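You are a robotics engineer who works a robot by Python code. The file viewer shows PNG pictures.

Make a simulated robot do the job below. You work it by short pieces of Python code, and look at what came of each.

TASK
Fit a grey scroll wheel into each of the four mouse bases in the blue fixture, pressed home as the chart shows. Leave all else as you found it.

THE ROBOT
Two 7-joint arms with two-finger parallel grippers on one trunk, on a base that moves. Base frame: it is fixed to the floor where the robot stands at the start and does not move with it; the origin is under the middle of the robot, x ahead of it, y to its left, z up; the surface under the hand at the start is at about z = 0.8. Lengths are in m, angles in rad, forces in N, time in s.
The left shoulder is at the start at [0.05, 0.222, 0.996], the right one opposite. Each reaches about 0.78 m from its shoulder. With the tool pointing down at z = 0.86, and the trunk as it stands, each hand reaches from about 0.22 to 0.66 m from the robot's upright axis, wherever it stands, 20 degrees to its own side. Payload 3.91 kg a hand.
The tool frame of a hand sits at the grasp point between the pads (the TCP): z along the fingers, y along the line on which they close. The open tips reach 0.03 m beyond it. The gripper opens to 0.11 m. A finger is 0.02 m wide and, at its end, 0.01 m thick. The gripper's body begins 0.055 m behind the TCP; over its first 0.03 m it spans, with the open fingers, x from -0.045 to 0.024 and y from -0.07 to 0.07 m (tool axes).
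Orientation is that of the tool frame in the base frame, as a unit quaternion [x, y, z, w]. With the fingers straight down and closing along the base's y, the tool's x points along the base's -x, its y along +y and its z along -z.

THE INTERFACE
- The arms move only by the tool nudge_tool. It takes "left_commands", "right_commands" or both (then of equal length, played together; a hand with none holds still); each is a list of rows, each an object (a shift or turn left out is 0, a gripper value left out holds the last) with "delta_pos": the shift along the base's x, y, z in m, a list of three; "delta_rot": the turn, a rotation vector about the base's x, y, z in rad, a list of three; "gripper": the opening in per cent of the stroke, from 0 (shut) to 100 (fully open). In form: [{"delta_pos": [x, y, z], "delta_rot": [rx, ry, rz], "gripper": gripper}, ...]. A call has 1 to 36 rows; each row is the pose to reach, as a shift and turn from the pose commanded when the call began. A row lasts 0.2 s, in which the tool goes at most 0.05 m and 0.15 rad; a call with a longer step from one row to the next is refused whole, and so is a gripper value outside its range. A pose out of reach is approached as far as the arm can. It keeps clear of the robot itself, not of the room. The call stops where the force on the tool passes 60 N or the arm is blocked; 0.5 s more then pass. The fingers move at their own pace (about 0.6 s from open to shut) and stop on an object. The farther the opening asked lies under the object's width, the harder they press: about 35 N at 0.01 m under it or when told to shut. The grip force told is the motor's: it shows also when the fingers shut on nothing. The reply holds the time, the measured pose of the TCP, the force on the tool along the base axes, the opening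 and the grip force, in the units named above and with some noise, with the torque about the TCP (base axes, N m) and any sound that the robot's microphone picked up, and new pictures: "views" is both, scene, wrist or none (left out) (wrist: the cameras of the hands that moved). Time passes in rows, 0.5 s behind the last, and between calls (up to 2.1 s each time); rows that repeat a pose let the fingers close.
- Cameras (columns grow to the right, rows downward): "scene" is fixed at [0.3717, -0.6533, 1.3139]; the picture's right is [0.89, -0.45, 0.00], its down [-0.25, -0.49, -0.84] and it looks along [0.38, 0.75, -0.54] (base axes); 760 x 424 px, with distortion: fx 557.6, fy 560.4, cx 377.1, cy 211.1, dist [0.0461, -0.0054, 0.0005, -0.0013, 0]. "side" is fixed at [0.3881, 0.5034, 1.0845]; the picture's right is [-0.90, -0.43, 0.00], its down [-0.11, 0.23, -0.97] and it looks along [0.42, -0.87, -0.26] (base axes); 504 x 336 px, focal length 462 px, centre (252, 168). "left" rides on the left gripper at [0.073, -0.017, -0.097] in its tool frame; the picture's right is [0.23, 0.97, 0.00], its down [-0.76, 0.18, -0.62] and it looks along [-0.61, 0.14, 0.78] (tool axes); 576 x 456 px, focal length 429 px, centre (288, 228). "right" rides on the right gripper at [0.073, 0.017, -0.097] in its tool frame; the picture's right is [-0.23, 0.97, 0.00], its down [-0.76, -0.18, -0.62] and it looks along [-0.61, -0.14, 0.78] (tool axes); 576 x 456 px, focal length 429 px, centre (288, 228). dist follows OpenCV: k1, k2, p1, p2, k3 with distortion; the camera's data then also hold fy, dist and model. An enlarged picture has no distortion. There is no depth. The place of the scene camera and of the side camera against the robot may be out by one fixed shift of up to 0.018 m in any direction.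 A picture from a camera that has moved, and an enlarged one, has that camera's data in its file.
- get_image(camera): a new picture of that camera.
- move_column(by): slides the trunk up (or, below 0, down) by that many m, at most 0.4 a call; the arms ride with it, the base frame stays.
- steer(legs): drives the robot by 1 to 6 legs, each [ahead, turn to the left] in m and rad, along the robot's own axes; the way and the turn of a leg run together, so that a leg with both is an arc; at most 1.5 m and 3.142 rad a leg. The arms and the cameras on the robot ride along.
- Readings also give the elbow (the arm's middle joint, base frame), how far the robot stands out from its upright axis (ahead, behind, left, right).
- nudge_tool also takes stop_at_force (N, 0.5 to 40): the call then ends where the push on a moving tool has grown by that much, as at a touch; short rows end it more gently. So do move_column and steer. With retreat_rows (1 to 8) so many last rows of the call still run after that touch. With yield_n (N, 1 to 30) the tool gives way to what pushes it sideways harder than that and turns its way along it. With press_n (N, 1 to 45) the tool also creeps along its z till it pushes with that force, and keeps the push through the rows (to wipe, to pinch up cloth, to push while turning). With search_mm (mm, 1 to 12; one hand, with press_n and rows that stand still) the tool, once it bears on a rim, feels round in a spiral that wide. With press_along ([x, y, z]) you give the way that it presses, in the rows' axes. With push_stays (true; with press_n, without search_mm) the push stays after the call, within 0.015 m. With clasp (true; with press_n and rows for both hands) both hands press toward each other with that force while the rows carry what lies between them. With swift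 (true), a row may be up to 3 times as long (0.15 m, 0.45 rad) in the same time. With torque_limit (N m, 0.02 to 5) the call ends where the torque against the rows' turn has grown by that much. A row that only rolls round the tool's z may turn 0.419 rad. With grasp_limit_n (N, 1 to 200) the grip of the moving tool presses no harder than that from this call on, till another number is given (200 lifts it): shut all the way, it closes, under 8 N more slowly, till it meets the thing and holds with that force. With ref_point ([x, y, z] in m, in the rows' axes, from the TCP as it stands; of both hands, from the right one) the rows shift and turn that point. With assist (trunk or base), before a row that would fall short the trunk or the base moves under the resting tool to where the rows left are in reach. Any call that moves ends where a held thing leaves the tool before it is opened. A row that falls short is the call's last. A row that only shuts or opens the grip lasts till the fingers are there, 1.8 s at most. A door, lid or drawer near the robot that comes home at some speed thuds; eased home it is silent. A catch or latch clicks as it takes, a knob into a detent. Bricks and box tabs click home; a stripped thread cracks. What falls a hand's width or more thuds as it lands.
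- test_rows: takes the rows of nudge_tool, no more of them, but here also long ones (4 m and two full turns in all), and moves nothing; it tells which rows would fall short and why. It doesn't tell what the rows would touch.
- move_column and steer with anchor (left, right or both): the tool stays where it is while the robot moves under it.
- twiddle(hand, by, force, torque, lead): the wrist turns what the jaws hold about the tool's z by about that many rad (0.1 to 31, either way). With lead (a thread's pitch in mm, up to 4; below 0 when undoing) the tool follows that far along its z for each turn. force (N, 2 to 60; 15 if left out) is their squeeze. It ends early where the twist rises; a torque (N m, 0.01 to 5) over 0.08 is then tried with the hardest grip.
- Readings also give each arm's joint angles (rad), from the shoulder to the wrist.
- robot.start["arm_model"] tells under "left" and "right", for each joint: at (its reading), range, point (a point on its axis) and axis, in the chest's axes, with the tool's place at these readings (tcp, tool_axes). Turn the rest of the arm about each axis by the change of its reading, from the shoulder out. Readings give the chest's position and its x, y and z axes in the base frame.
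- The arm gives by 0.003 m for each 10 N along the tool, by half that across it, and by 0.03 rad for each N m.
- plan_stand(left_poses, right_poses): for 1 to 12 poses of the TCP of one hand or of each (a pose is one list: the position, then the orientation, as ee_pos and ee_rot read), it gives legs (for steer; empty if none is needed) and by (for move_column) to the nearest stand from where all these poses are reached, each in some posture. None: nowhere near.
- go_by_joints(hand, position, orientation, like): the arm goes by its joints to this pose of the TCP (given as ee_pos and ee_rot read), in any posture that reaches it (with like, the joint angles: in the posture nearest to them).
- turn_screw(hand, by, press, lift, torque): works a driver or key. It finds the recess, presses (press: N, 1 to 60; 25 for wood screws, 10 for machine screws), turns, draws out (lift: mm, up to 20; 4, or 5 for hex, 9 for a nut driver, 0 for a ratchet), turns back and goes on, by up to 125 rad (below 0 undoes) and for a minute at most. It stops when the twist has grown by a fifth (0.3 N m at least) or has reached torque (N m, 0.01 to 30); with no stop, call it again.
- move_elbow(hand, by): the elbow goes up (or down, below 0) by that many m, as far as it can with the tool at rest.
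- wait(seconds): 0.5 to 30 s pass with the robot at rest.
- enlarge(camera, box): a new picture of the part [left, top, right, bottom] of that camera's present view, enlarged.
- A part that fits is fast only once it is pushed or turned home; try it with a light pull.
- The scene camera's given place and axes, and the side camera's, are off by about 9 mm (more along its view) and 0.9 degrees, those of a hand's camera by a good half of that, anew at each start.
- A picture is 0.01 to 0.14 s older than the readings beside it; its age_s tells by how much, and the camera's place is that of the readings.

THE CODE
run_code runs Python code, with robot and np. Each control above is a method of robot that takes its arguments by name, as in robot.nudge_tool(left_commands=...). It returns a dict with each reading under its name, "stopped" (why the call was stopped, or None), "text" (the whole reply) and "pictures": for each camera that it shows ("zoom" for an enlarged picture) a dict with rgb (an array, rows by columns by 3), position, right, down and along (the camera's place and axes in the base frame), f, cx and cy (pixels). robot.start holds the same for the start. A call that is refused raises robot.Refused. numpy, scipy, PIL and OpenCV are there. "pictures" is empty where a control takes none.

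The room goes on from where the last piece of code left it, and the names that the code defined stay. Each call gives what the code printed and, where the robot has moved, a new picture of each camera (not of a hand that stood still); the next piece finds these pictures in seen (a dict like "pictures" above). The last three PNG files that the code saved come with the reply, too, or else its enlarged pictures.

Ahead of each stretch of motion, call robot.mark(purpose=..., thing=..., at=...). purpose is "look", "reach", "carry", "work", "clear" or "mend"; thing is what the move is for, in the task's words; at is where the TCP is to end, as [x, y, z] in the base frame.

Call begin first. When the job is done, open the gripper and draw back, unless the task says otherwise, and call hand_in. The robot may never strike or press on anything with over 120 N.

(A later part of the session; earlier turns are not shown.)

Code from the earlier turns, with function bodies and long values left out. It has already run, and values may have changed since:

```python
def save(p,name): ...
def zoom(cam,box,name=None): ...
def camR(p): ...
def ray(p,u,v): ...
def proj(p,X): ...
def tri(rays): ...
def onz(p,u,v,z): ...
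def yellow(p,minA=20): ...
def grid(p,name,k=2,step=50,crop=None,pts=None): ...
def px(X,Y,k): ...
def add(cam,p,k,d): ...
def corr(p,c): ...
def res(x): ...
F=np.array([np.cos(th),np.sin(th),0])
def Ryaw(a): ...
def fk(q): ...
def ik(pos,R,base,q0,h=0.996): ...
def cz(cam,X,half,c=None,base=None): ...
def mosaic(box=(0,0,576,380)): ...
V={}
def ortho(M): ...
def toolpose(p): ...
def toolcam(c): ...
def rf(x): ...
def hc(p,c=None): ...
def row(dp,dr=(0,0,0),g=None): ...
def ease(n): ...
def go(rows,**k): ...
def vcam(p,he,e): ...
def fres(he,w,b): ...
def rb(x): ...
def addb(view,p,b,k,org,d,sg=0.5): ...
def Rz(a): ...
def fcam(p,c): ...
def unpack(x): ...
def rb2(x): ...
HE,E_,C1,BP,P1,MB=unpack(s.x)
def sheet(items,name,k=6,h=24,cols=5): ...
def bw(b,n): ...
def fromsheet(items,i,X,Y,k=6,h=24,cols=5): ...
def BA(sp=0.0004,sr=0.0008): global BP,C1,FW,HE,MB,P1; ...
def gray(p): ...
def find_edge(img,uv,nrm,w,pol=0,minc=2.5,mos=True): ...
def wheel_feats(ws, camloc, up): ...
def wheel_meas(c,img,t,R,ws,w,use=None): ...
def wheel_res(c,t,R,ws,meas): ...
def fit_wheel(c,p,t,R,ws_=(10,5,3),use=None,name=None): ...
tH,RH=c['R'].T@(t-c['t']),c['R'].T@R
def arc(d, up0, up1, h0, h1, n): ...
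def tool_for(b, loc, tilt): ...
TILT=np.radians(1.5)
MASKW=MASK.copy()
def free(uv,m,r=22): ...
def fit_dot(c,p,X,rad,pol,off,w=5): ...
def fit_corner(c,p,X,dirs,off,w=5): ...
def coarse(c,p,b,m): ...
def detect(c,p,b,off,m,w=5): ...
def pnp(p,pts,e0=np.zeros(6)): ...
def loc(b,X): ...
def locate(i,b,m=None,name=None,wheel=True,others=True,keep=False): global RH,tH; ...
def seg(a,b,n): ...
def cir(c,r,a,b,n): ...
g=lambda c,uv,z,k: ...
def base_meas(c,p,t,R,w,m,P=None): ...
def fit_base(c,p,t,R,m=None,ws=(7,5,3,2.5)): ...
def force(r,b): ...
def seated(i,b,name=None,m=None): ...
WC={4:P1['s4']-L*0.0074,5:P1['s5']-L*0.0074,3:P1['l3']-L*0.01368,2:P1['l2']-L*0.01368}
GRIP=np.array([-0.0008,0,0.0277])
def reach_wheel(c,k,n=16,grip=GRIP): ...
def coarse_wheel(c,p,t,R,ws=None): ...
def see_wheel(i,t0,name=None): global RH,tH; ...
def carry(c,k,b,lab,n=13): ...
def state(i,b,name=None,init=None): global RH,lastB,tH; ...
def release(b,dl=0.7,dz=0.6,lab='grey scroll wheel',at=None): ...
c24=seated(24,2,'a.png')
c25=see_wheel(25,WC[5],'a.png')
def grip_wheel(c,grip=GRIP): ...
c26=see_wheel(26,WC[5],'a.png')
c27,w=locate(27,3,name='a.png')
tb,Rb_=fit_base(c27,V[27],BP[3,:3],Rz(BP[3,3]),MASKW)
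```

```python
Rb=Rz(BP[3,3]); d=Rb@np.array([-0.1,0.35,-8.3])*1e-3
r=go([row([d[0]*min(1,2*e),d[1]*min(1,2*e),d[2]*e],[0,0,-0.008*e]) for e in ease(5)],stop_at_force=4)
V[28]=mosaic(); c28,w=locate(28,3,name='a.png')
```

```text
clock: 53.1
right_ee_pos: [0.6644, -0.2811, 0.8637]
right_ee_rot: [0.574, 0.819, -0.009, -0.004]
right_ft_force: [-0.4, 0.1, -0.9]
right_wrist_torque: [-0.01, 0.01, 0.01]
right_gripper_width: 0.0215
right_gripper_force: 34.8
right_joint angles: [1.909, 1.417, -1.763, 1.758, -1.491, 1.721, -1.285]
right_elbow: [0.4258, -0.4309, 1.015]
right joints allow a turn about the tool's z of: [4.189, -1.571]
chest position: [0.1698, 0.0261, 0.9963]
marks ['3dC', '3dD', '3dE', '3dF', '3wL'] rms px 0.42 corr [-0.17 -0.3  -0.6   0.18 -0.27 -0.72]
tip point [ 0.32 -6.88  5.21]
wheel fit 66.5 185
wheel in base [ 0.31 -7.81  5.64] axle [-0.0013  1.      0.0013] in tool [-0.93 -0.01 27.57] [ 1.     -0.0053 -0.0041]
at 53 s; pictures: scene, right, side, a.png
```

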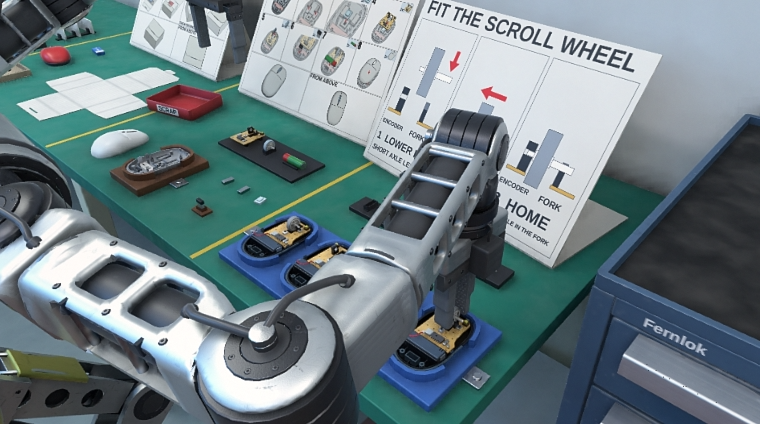

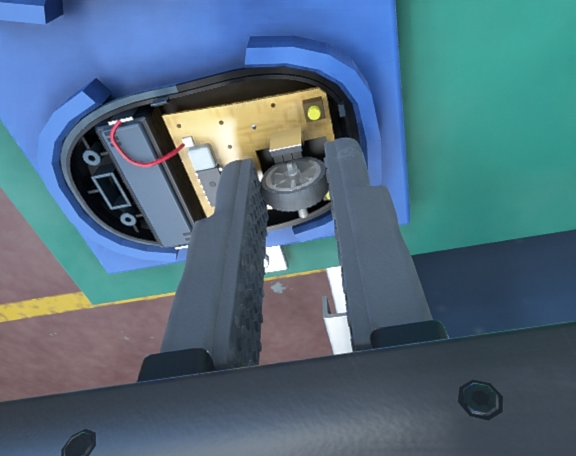

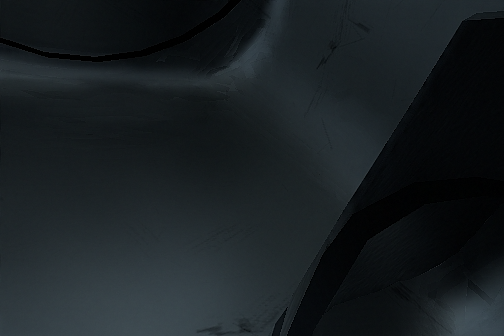

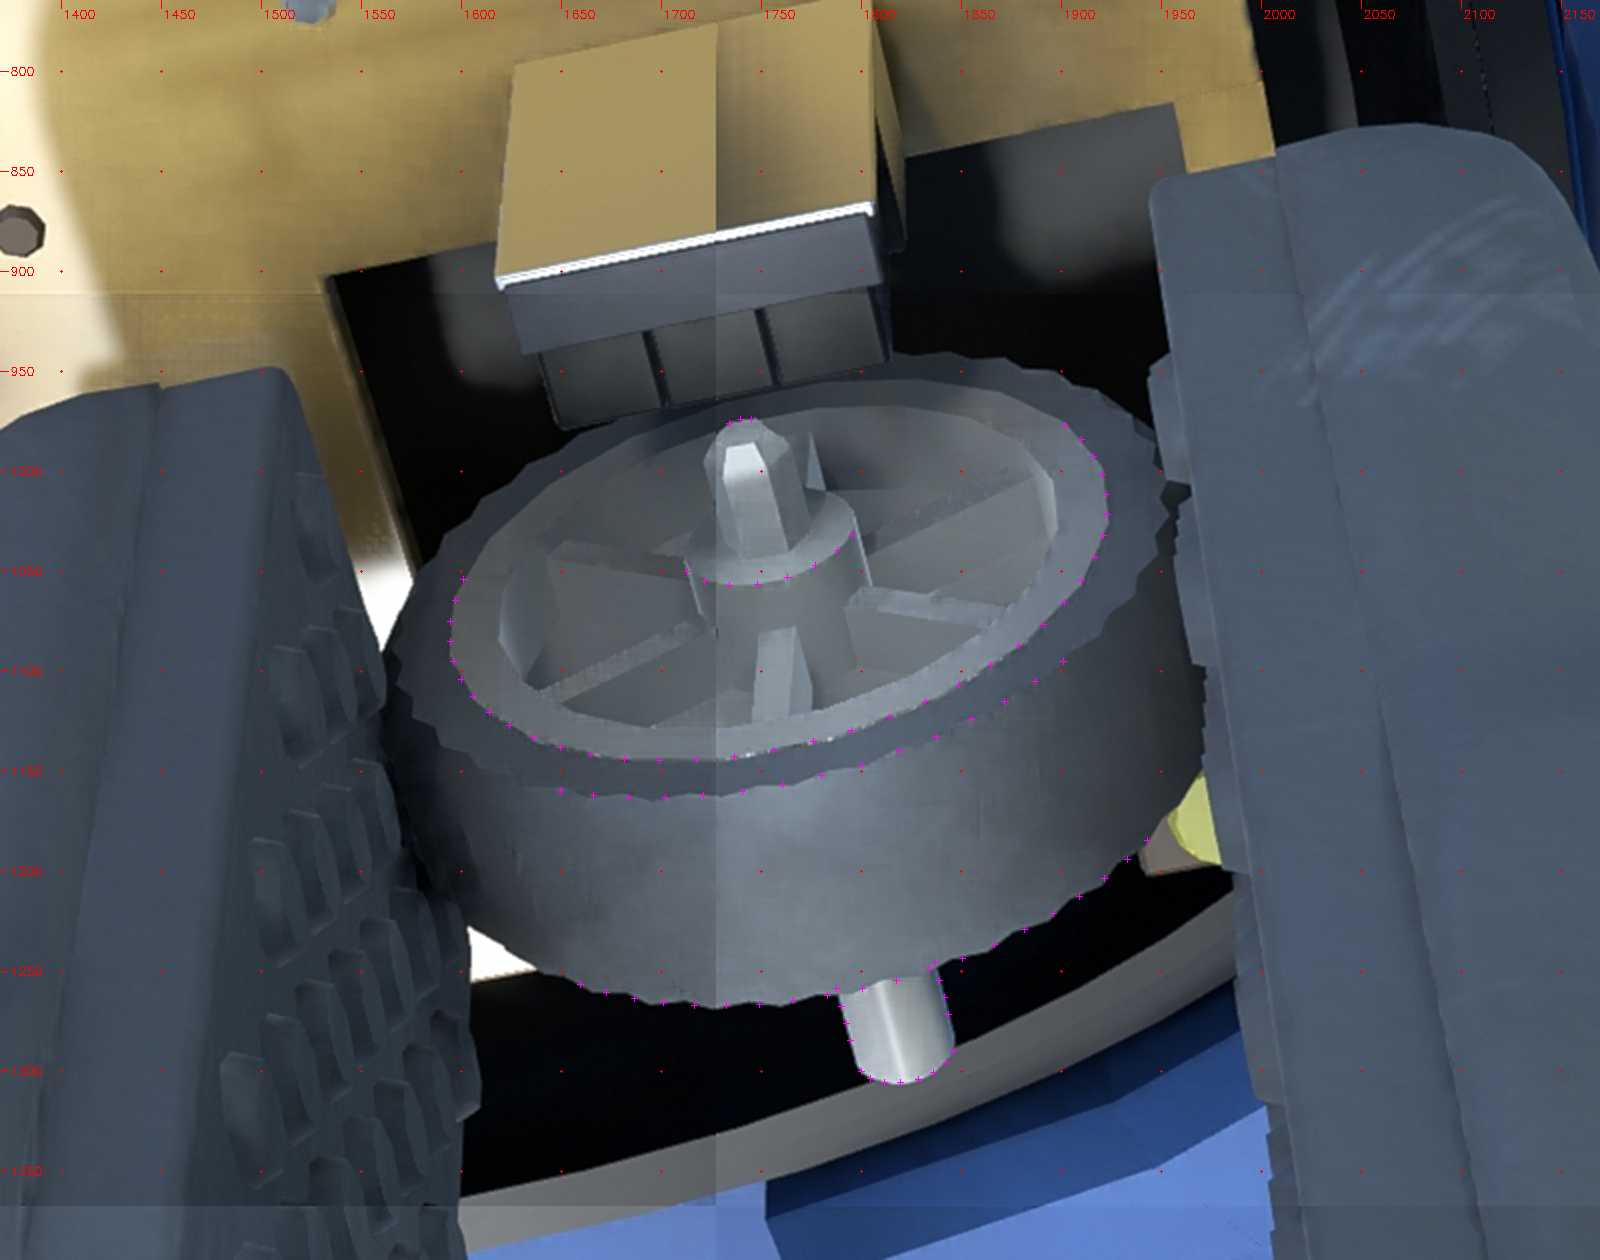

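```python
d=Rb@np.array([-0.3,-0.2,-5.6])*1e-3
rows=[row([d[0]*a,d[1]*a,d[2]*e]) for a,e in zip([.7,1,1,1,1],[.1,.35,.65,.9,1])]
r=go(rows,stop_at_force=3); force(r,3)
V[29]=mosaic(); c29,w=state(29,3,name='a.png')
p=cz('scene',BP[3,:3],63,C1[0]);grid(p,'b.png',k=4,step=50,crop=(250,100,520,320))
```

```text
clock: 54.4
right_ee_pos: [0.6642, -0.2824, 0.8599]
right_ee_rot: [0.574, 0.819, -0.009, -0.004]
right_ft_force: [0.7, 0.9, -0.3]
right_wrist_torque: [0.0, 0.0, 0.01]
right_gripper_width: 0.0215
right_gripper_force: 34.6
right_joint angles: [1.901, 1.421, -1.766, 1.761, -1.496, 1.709, -1.286]
right_elbow: [0.4279, -0.4375, 1.0141]
right joints allow a turn about the tool's z of: [4.189, -1.571]
chest position: [0.1698, 0.0261, 0.9963]
force f,l,z [ 0.97  0.6  -0.3 ]
marks ['3dC', '3dD', '3dE', '3dF', '3wL'] rms px 0.49 corr [ 0.38  0.63 -0.41  0.1  -0.28 -0.71]
tip point [-0.28 -7.39  1.08]
base fit n 237 median px 0.11 out 21
wheel fit 63.9 164
base shift [ 0.   -0.01 -0.06] rot deg [0.01 0.07 0.01]
WHEEL in base [-0.28 -8.29  1.6 ] axle [-0.002   1.      0.0016] in nest [-0.28 -8.31  1.54] in tool [-0.92 -0.   27.55] [ 1.     -0.0054 -0.0033]
at 54 s; pictures: scene, right, side, a.png, b.png
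```

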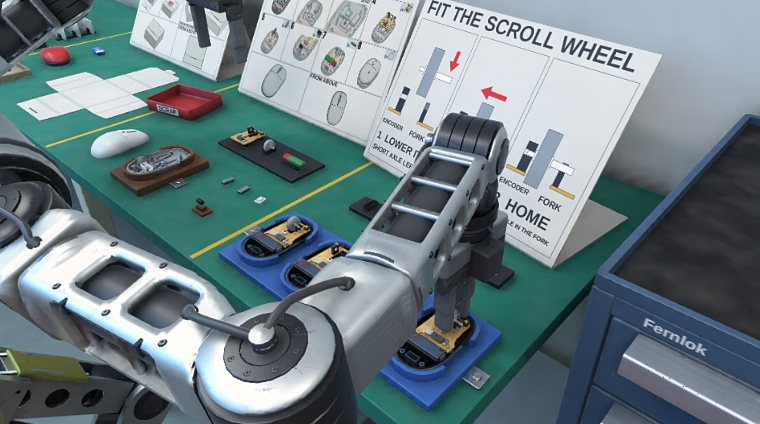

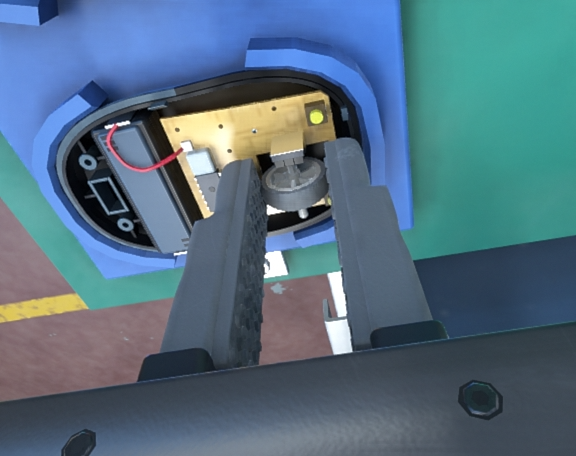

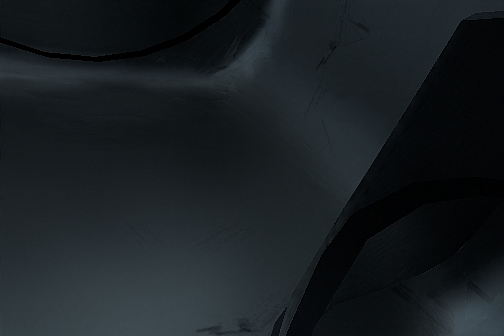

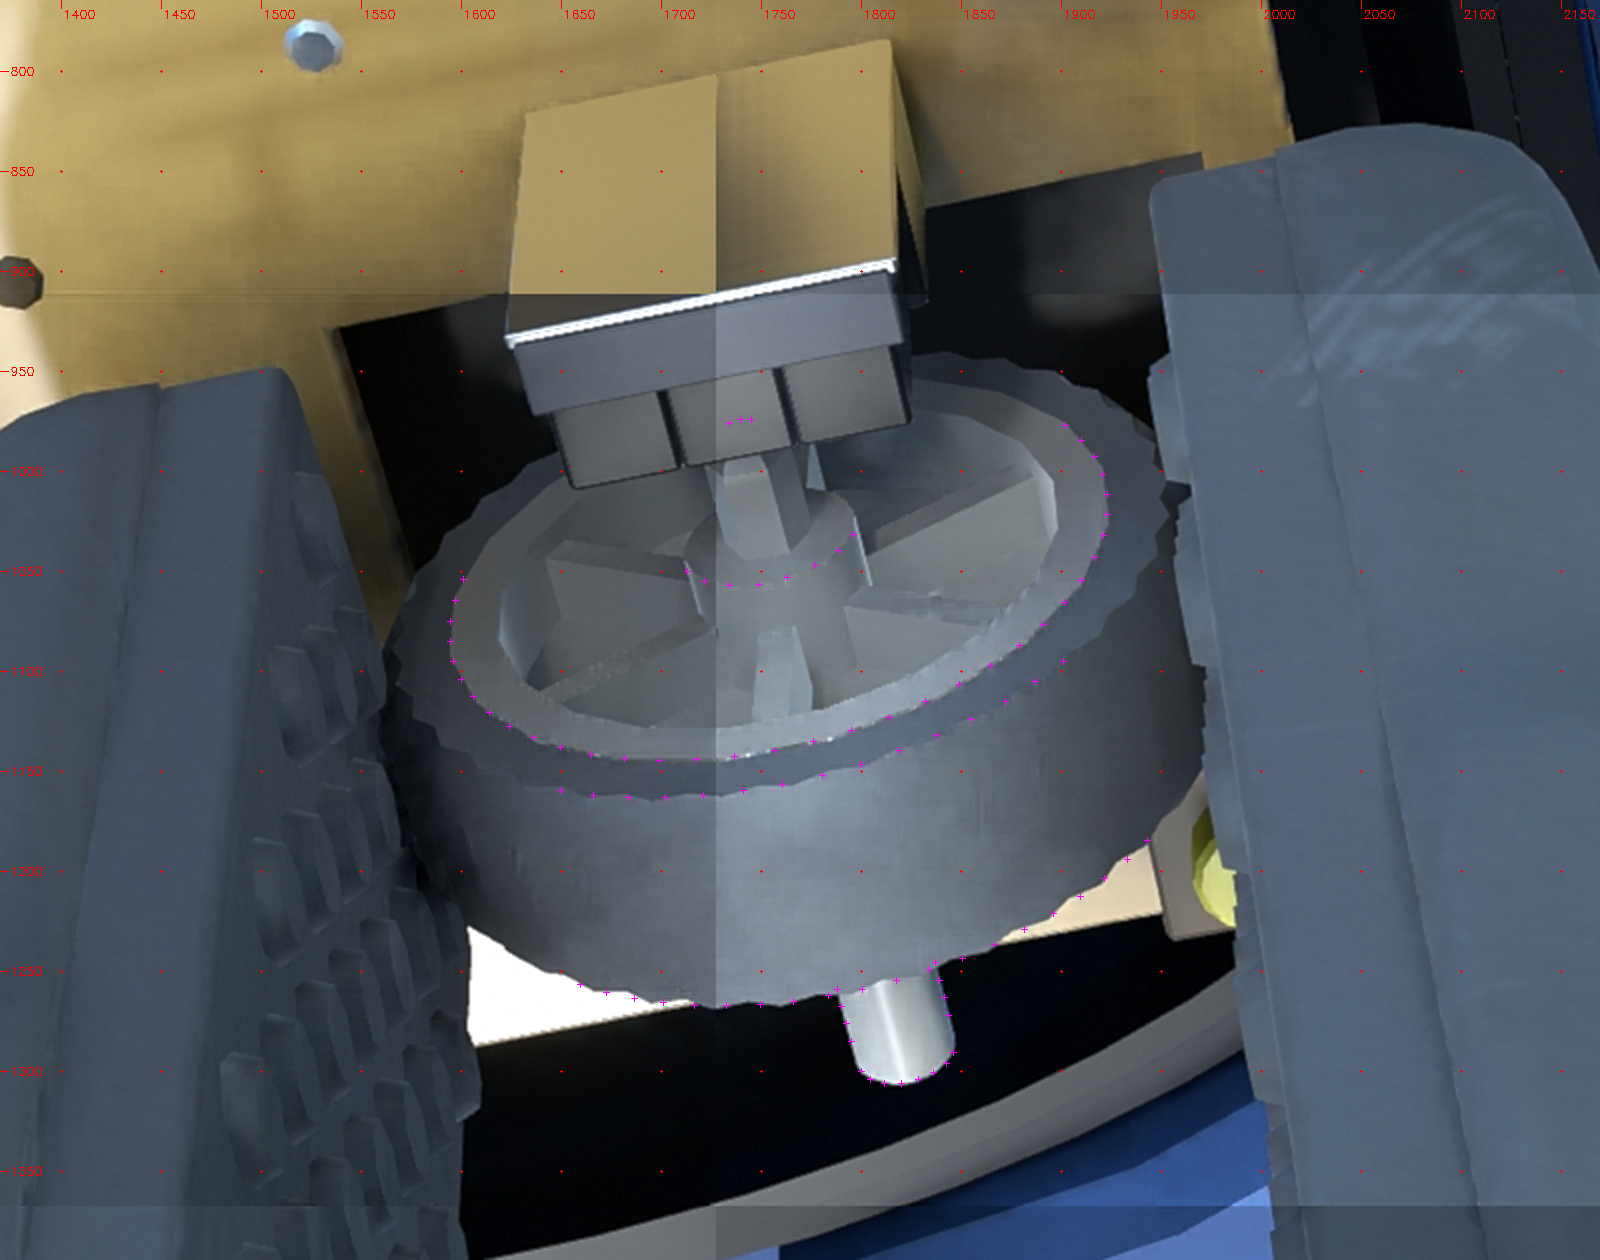

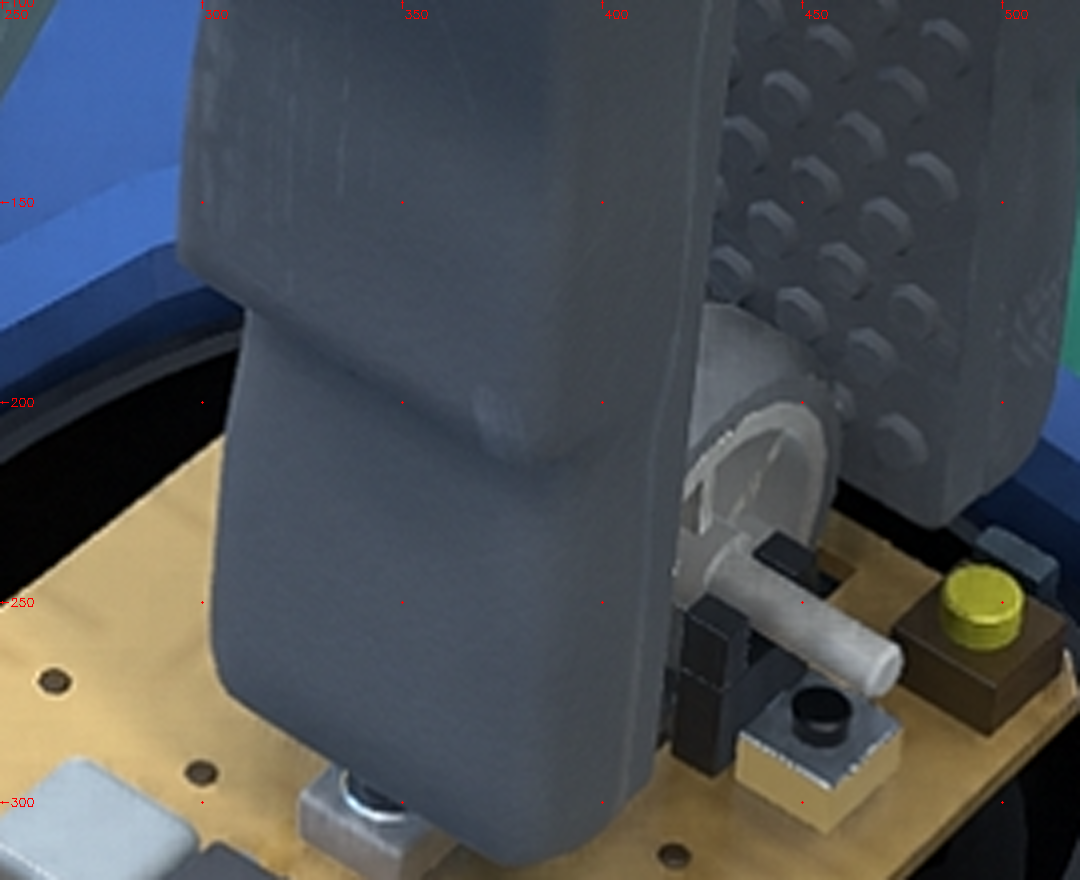

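```python
robot.mark(purpose='work',thing='grey scroll wheel, pressed left into the encoder hole of base 4',at=[float(a) for a in tool_for(3,[0,-0.0042,0],TILT)[0]])
rows=[row(Rb@np.array([0.12,l,z])*1e-3) for l,z in ((0,-0.9),(0.1,-1.7),(0.4,-1.95),(1.0,-2.0),(1.7,-2.05),(2.4,-2.1),(3.0,-2.1))]
r=go(rows,stop_at_force=8); force(r,3)
V[30]=mosaic(); c30,w=state(30,3,name='a.png')
```

```text
clock: 55.9
right_ee_pos: [0.6643, -0.2791, 0.8577]
right_ee_rot: [0.574, 0.819, -0.01, -0.001]
right_ft_force: [1.2, -1.7, 3.0]
right_wrist_torque: [-0.03, -0.03, 0.02]
right_gripper_width: 0.0215
right_gripper_force: 35.7
right_joint angles: [1.895, 1.421, -1.766, 1.772, -1.499, 1.703, -1.274]
right_elbow: [0.4279, -0.4375, 1.0141]
right joints allow a turn about the tool's z of: [4.189, -1.571]
chest position: [0.1698, 0.026, 0.9963]
force f,l,z [ 0.54 -2.01  3.  ]
marks ['3dD', '3dE', '3dF'] rms px 0.12 corr [-0.74  0.03 -0.74  0.17 -0.47 -2.27]
tip point [-0.1  -4.96 -0.59]
base fit n 229 median px 0.12 out 28
wheel fit 74.0 162
base shift [ 0.01 -0.01 -0.08] rot deg [-0.06  0.15 -0.  ]
WHEEL in base [-0.12 -5.92 -0.13] axle [-0.001   1.     -0.0022] in nest [-0.11 -5.93 -0.21] in tool [-0.98 -0.01 27.63] [ 1.     -0.006  -0.0035]
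at 56 s; pictures: scene, side, a.png
```

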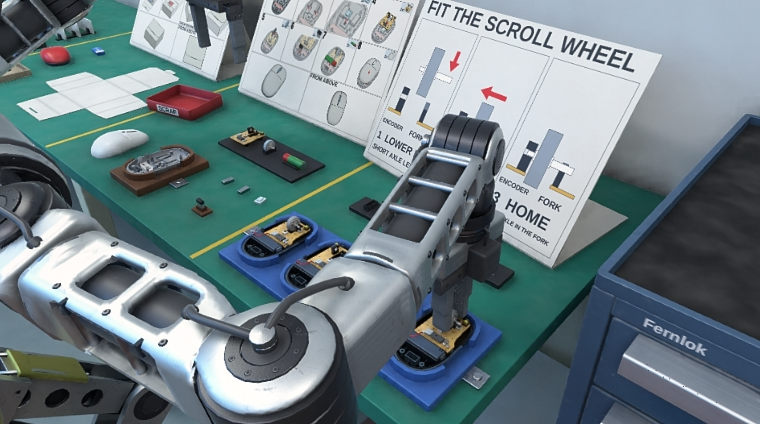

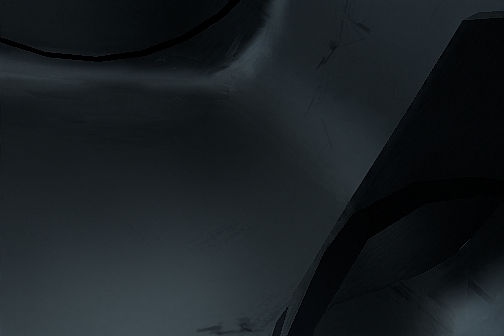

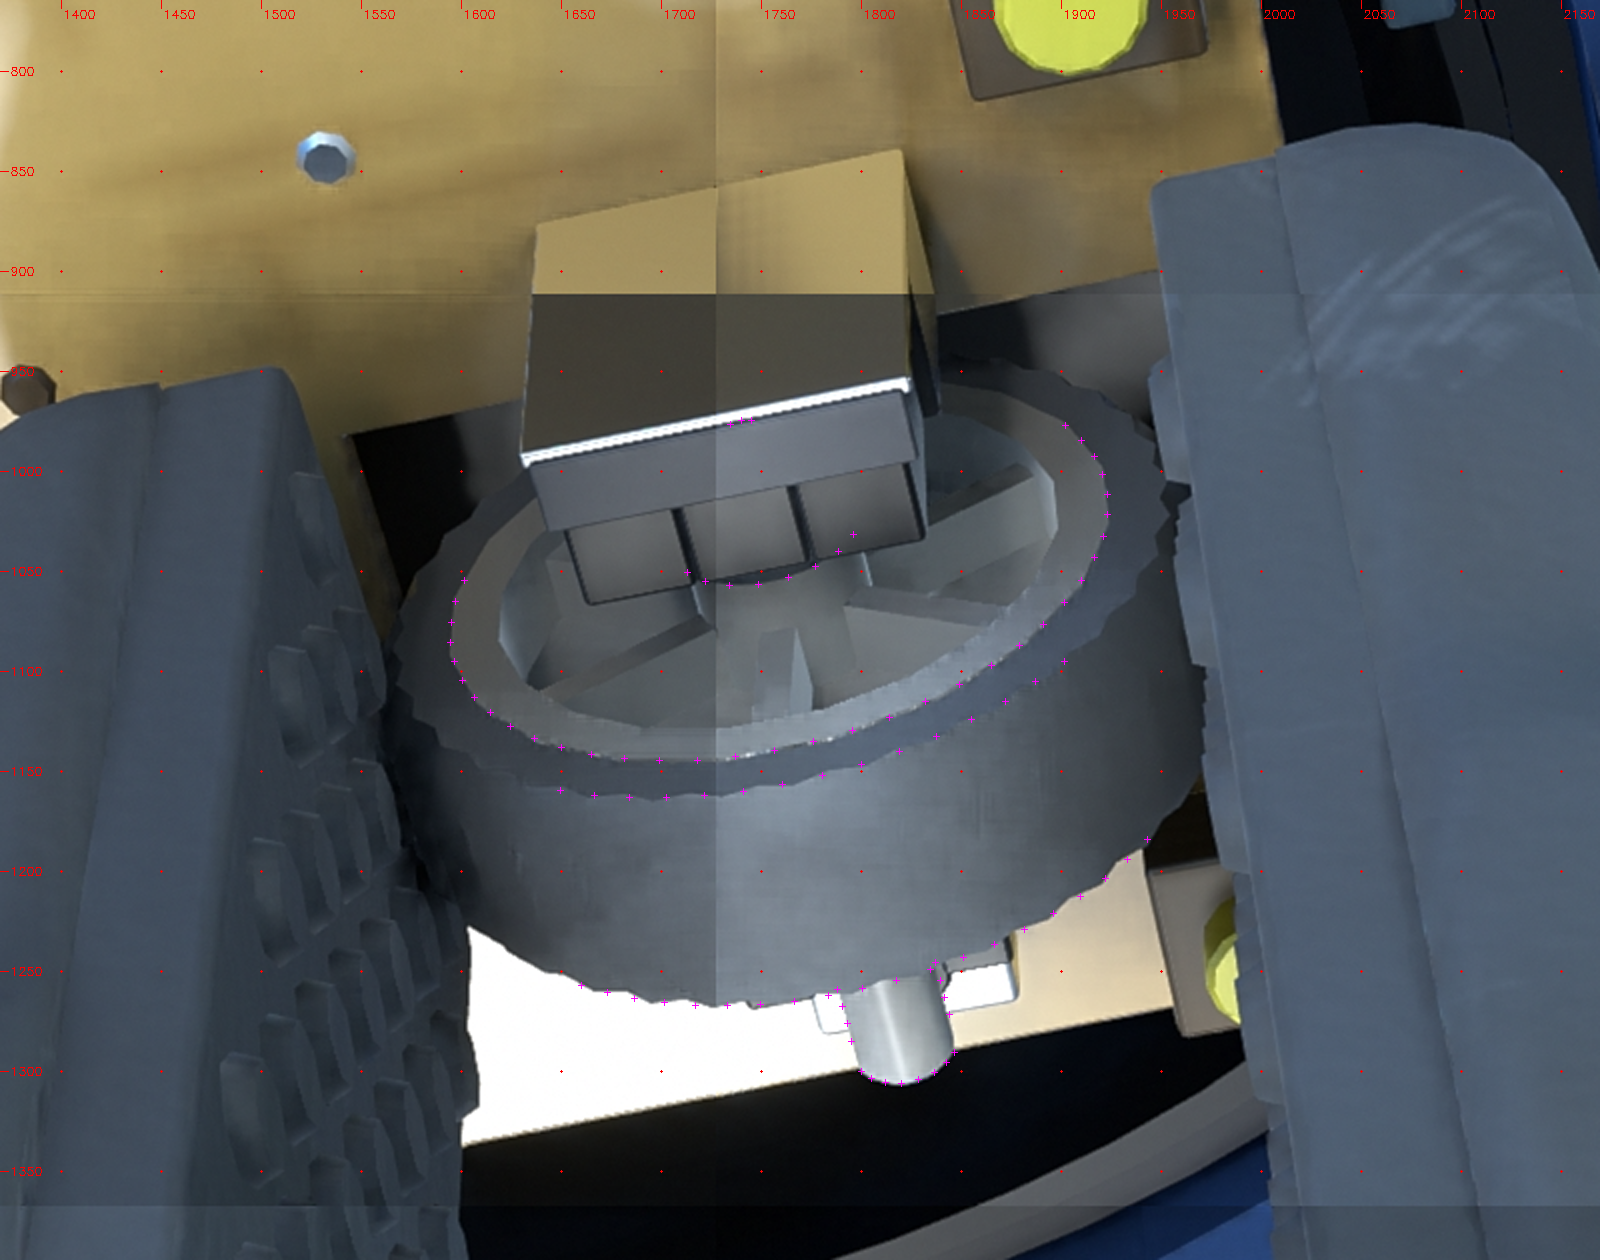

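```python
def press(b,tot=9.6,dz=-0.9,df=0.05):
    r=go([row(Rz(BP[b,3])@np.array([df,tot*e,dz*e])*1e-3) for e in (.08,.19,.32,.45,.58,.70,.81,.90,.965,1)],stop_at_force=22); force(r,b); return r
r=press(3)
V[31]=mosaic(); c31,w=state(31,3,name='a.png')
p=cz('scene',BP[3,:3],63,C1[0]);grid(p,'b.png',k=2,step=50)
```

```text
clock: 58.1
right_ee_pos: [0.6631, -0.2775, 0.8578]
right_ee_rot: [0.577, 0.817, -0.014, 0.003]
right_ft_force: [6.5, -15.4, 8.5]
right_wrist_torque: [-0.41, -0.14, 0.02]
right_gripper_width: 0.0215
right_gripper_force: 35.3
right_joint angles: [1.895, 1.414, -1.763, 1.785, -1.51, 1.71, -1.248]
right_elbow: [0.4281, -0.4332, 1.0156]
right joints allow a turn about the tool's z of: [4.189, -1.745]
chest position: [0.1698, 0.0249, 0.9966]
force f,l,z [  0.79 -16.7    8.5 ]
marks ['3dD', '3dE', '3dF', '3wL'] rms px 0.26 corr [ 0.38 -2.02 -0.63  0.18 -0.53 -5.12]
tip point [-0.1  -3.27  0.09]
base fit n 224 median px 0.16 out 19
wheel fit 69.5 162
base shift [0.   0.21 0.27] rot deg [-1.97  0.23 -0.02]
WHEEL in base [-0.13 -4.48 -0.02] axle [0.0119 0.9997 0.0204] in nest [-0.13 -4.28  0.4 ] in tool [-1.01 -0.01 27.71] [ 1.     -0.0058 -0.0061]
at 58 s; pictures: scene, side, a.png, b.png
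```

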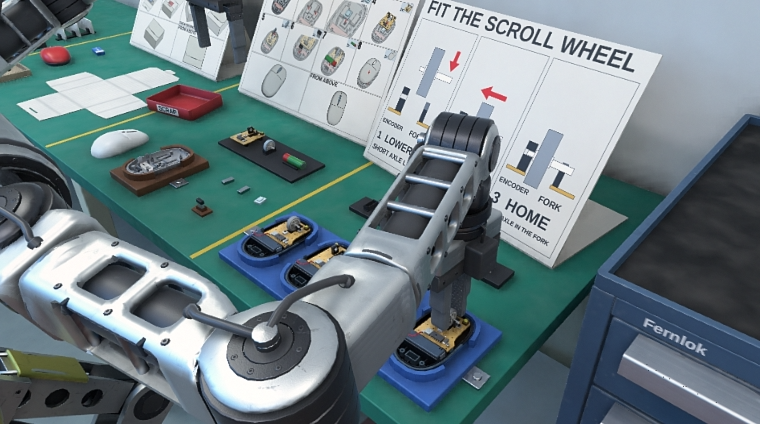

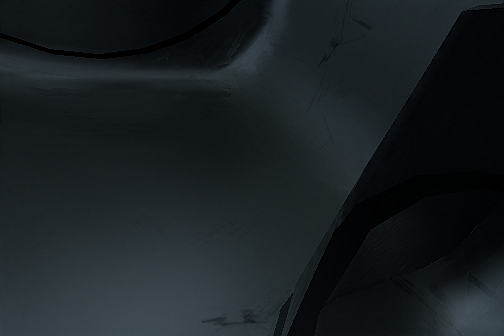

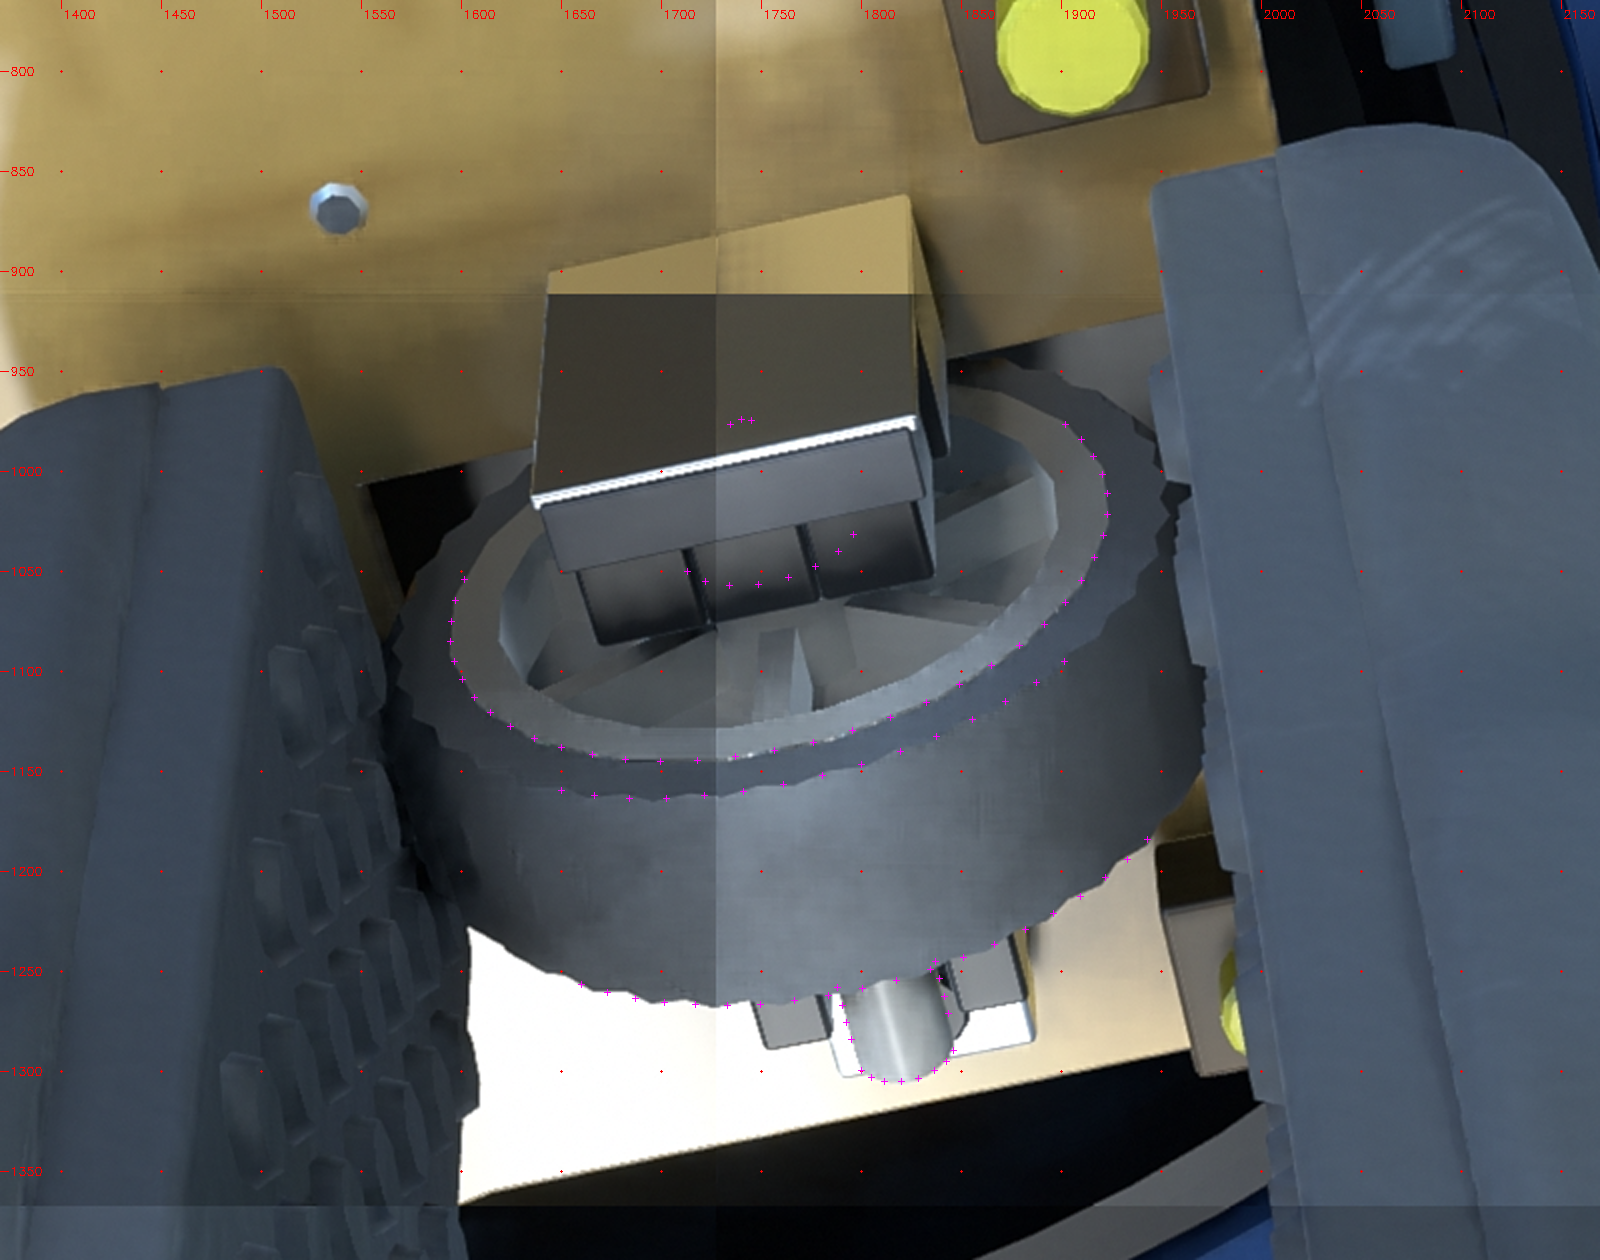

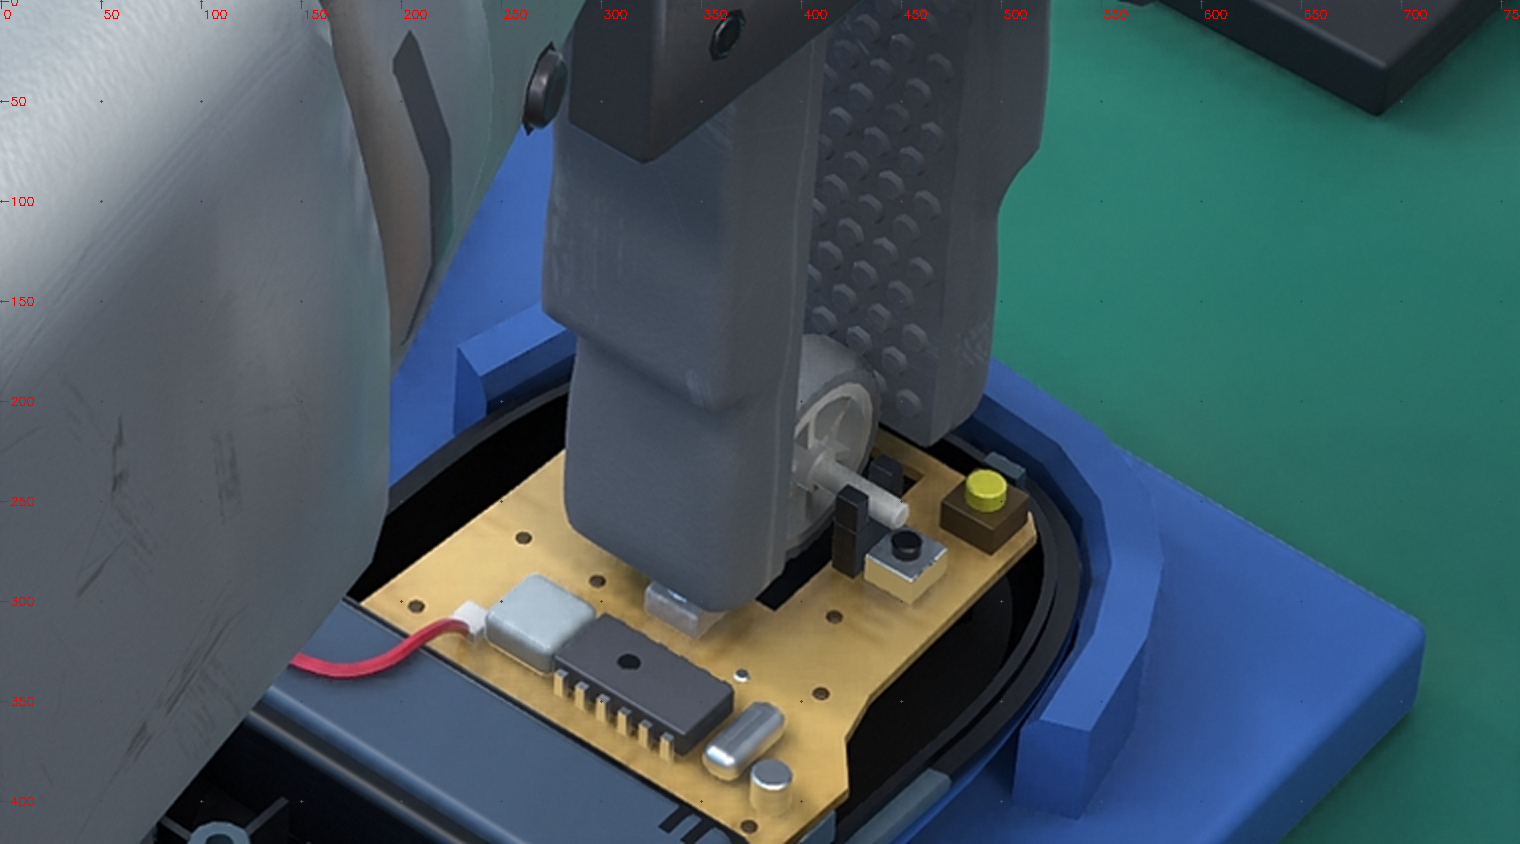

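```python
rows=[row(Rb@np.array([0,l,z])*1e-3) for l,z in ((0.6,-0.15),(1.2,-0.3),(1.7,-0.4))]
r=go(rows); force(r,3)
V[32]=mosaic(); c32,w=state(32,3,name='a.png')
```

```text
clock: 58.9
right_ee_pos: [0.6629, -0.277, 0.8579]
right_ee_rot: [0.578, 0.816, -0.015, 0.005]
right_ft_force: [8.7, -19.8, 9.2]
right_wrist_torque: [-0.59, -0.25, 0.05]
right_gripper_width: 0.0215
right_gripper_force: 35.4
right_joint angles: [1.895, 1.412, -1.761, 1.787, -1.513, 1.712, -1.243]
right_elbow: [0.426, -0.431, 1.0147]
right joints allow a turn about the tool's z of: [4.189, -1.745]
chest position: [0.1698, 0.0247, 0.9966]
force f,l,z [  1.34 -21.59   9.2 ]
marks ['3dD', '3dE', '3dF', '3wL'] rms px 0.31 corr [-0.5  -0.55 -0.52  0.23 -0.48 -9.66]
tip point [-0.12 -3.04  0.02]
base fit n 222 median px 0.17 out 19
wheel fit 73.0 160
base shift [-0.    0.21  0.22] rot deg [-2.38  0.42 -0.08]
WHEEL in base [-0.14 -4.25 -0.04] axle [0.0134 0.9997 0.0227] in nest [-0.14 -4.04  0.36] in tool [-1.01 -0.01 27.69] [ 1.     -0.0067 -0.006 ]
at 59 s; pictures: scene, side, a.png
```

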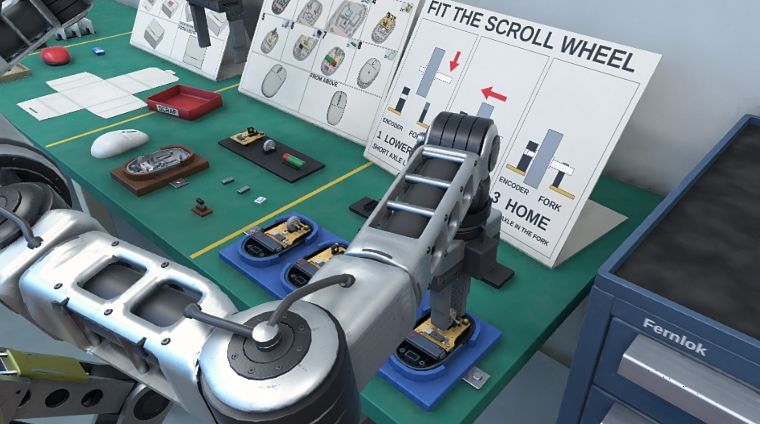

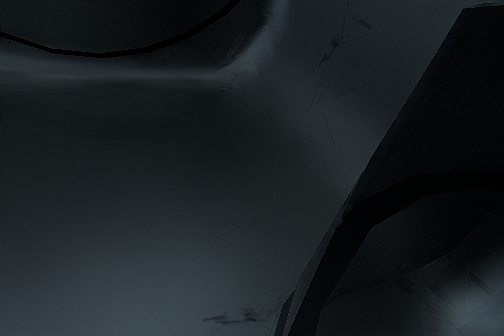

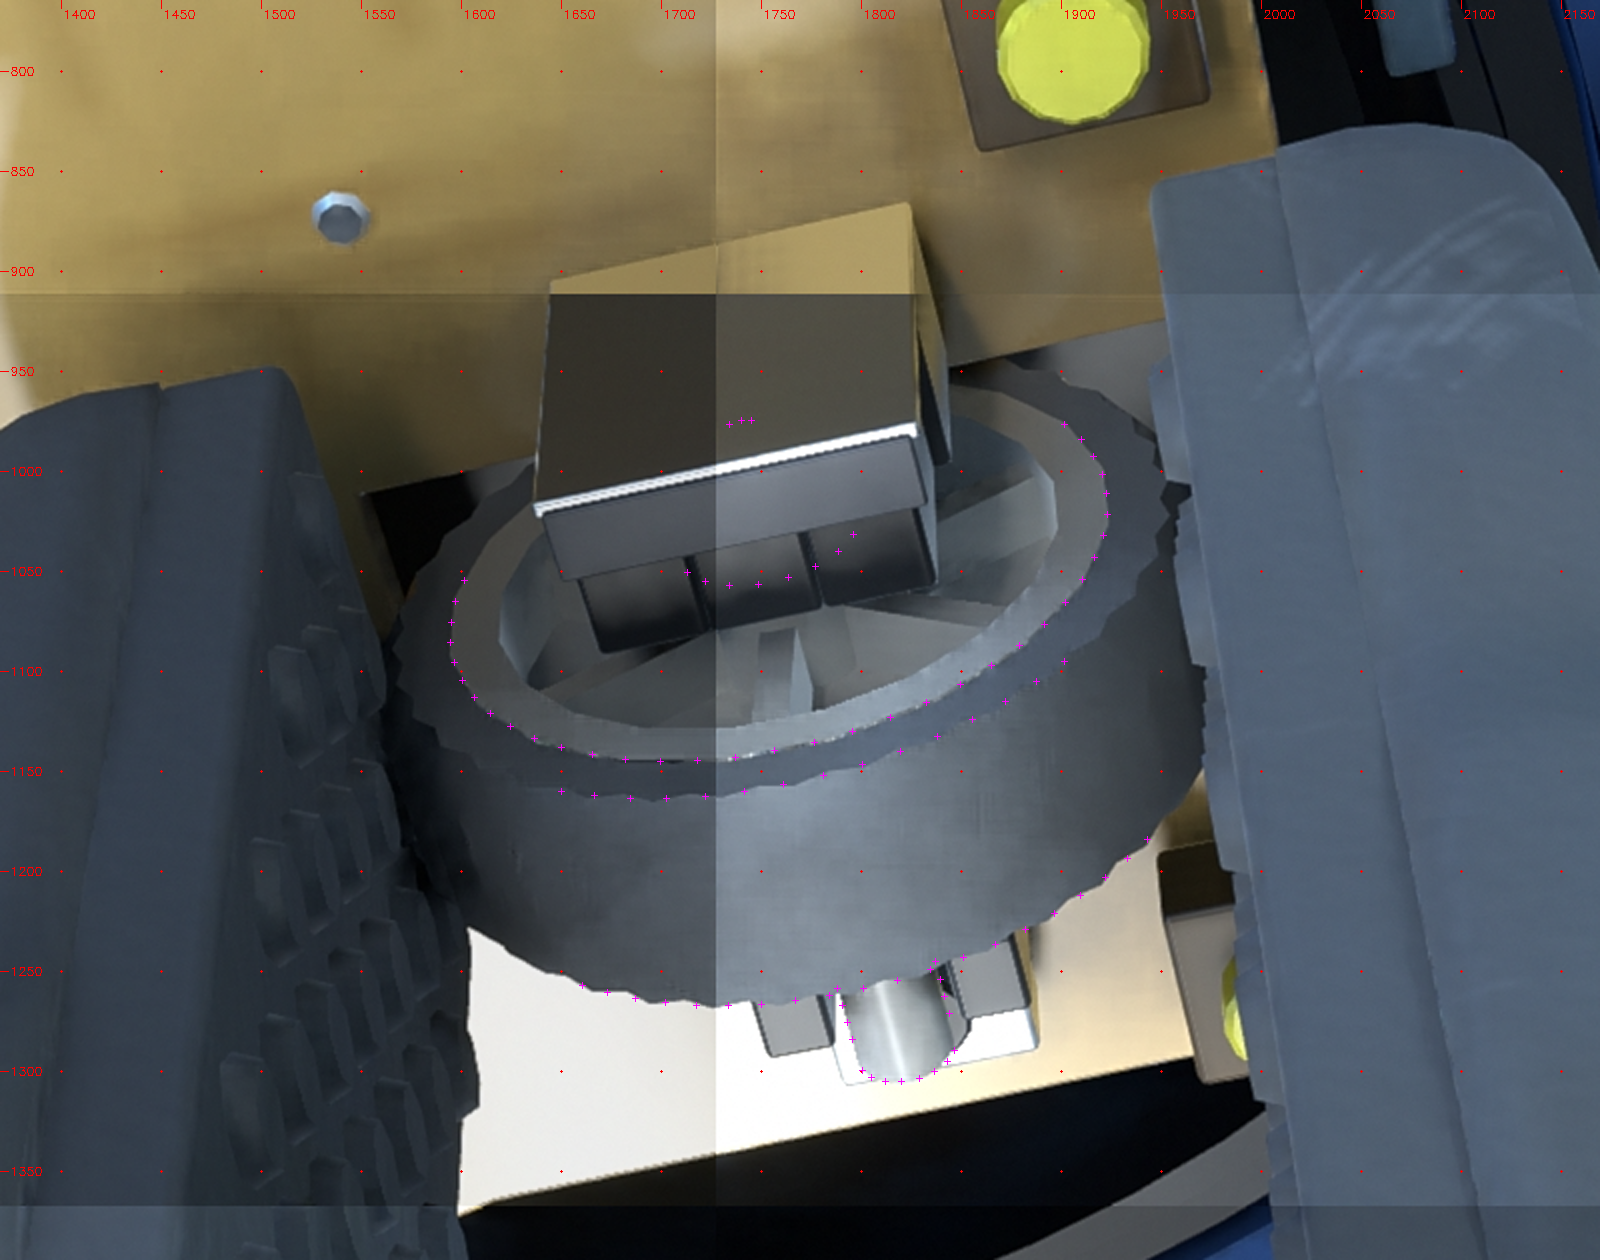

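```python
robot.mark(purpose='work',thing='grey scroll wheel in base 4, light pull to check the fit',at=[float(a) for a in tool_for(3,[0,-0.005,0],TILT)[0]])
rows=[row(Rb@np.array([0,-11.7*e,1.4*e*e])*1e-3) for e in ease(7)]
r=go(rows); force(r,3)
V[33]=mosaic(); c33,w=state(33,3,name='a.png')
p=cz('scene',BP[3,:3]-0.03*F,75,C1[0]);grid(p,'b.png',k=2,step=50)
```

```text
clock: 60.4
right_ee_pos: [0.6636, -0.2779, 0.8573]
right_ee_rot: [0.575, 0.818, -0.01, -0.007]
right_ft_force: [-1.9, 0.8, 3.6]
right_wrist_torque: [0.06, 0.09, -0.08]
right_gripper_width: 0.0215
right_gripper_force: 34.5
right_joint angles: [1.888, 1.415, -1.758, 1.766, -1.491, 1.707, -1.272]
right_elbow: [0.4292, -0.4348, 1.0137]
right joints allow a turn about the tool's z of: [4.189, -1.571]
chest position: [0.1694, 0.0262, 0.9963]
force f,l,z [-1.51  1.41  3.6 ]
marks ['3dD', '3dE', '3dF'] rms px 0.15 corr [ -0.31  -0.93  -1.54   0.18  -0.62 -18.31]
tip point [-0.19 -3.4  -0.89]
base fit n 223 median px 0.12 out 20
wheel fit 77.0 162
base shift [-0.07 -0.21 -0.57] rot deg [-0.56  0.79 -0.27]
WHEEL in base [-0.13 -4.19 -0.04] axle [0.0127 0.9997 0.0186] in nest [-0.22 -4.4  -0.57] in tool [-1.01 -0.02 27.69] [ 1.     -0.0063 -0.0057]
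at 61 s; pictures: scene, side, a.png, b.png
```

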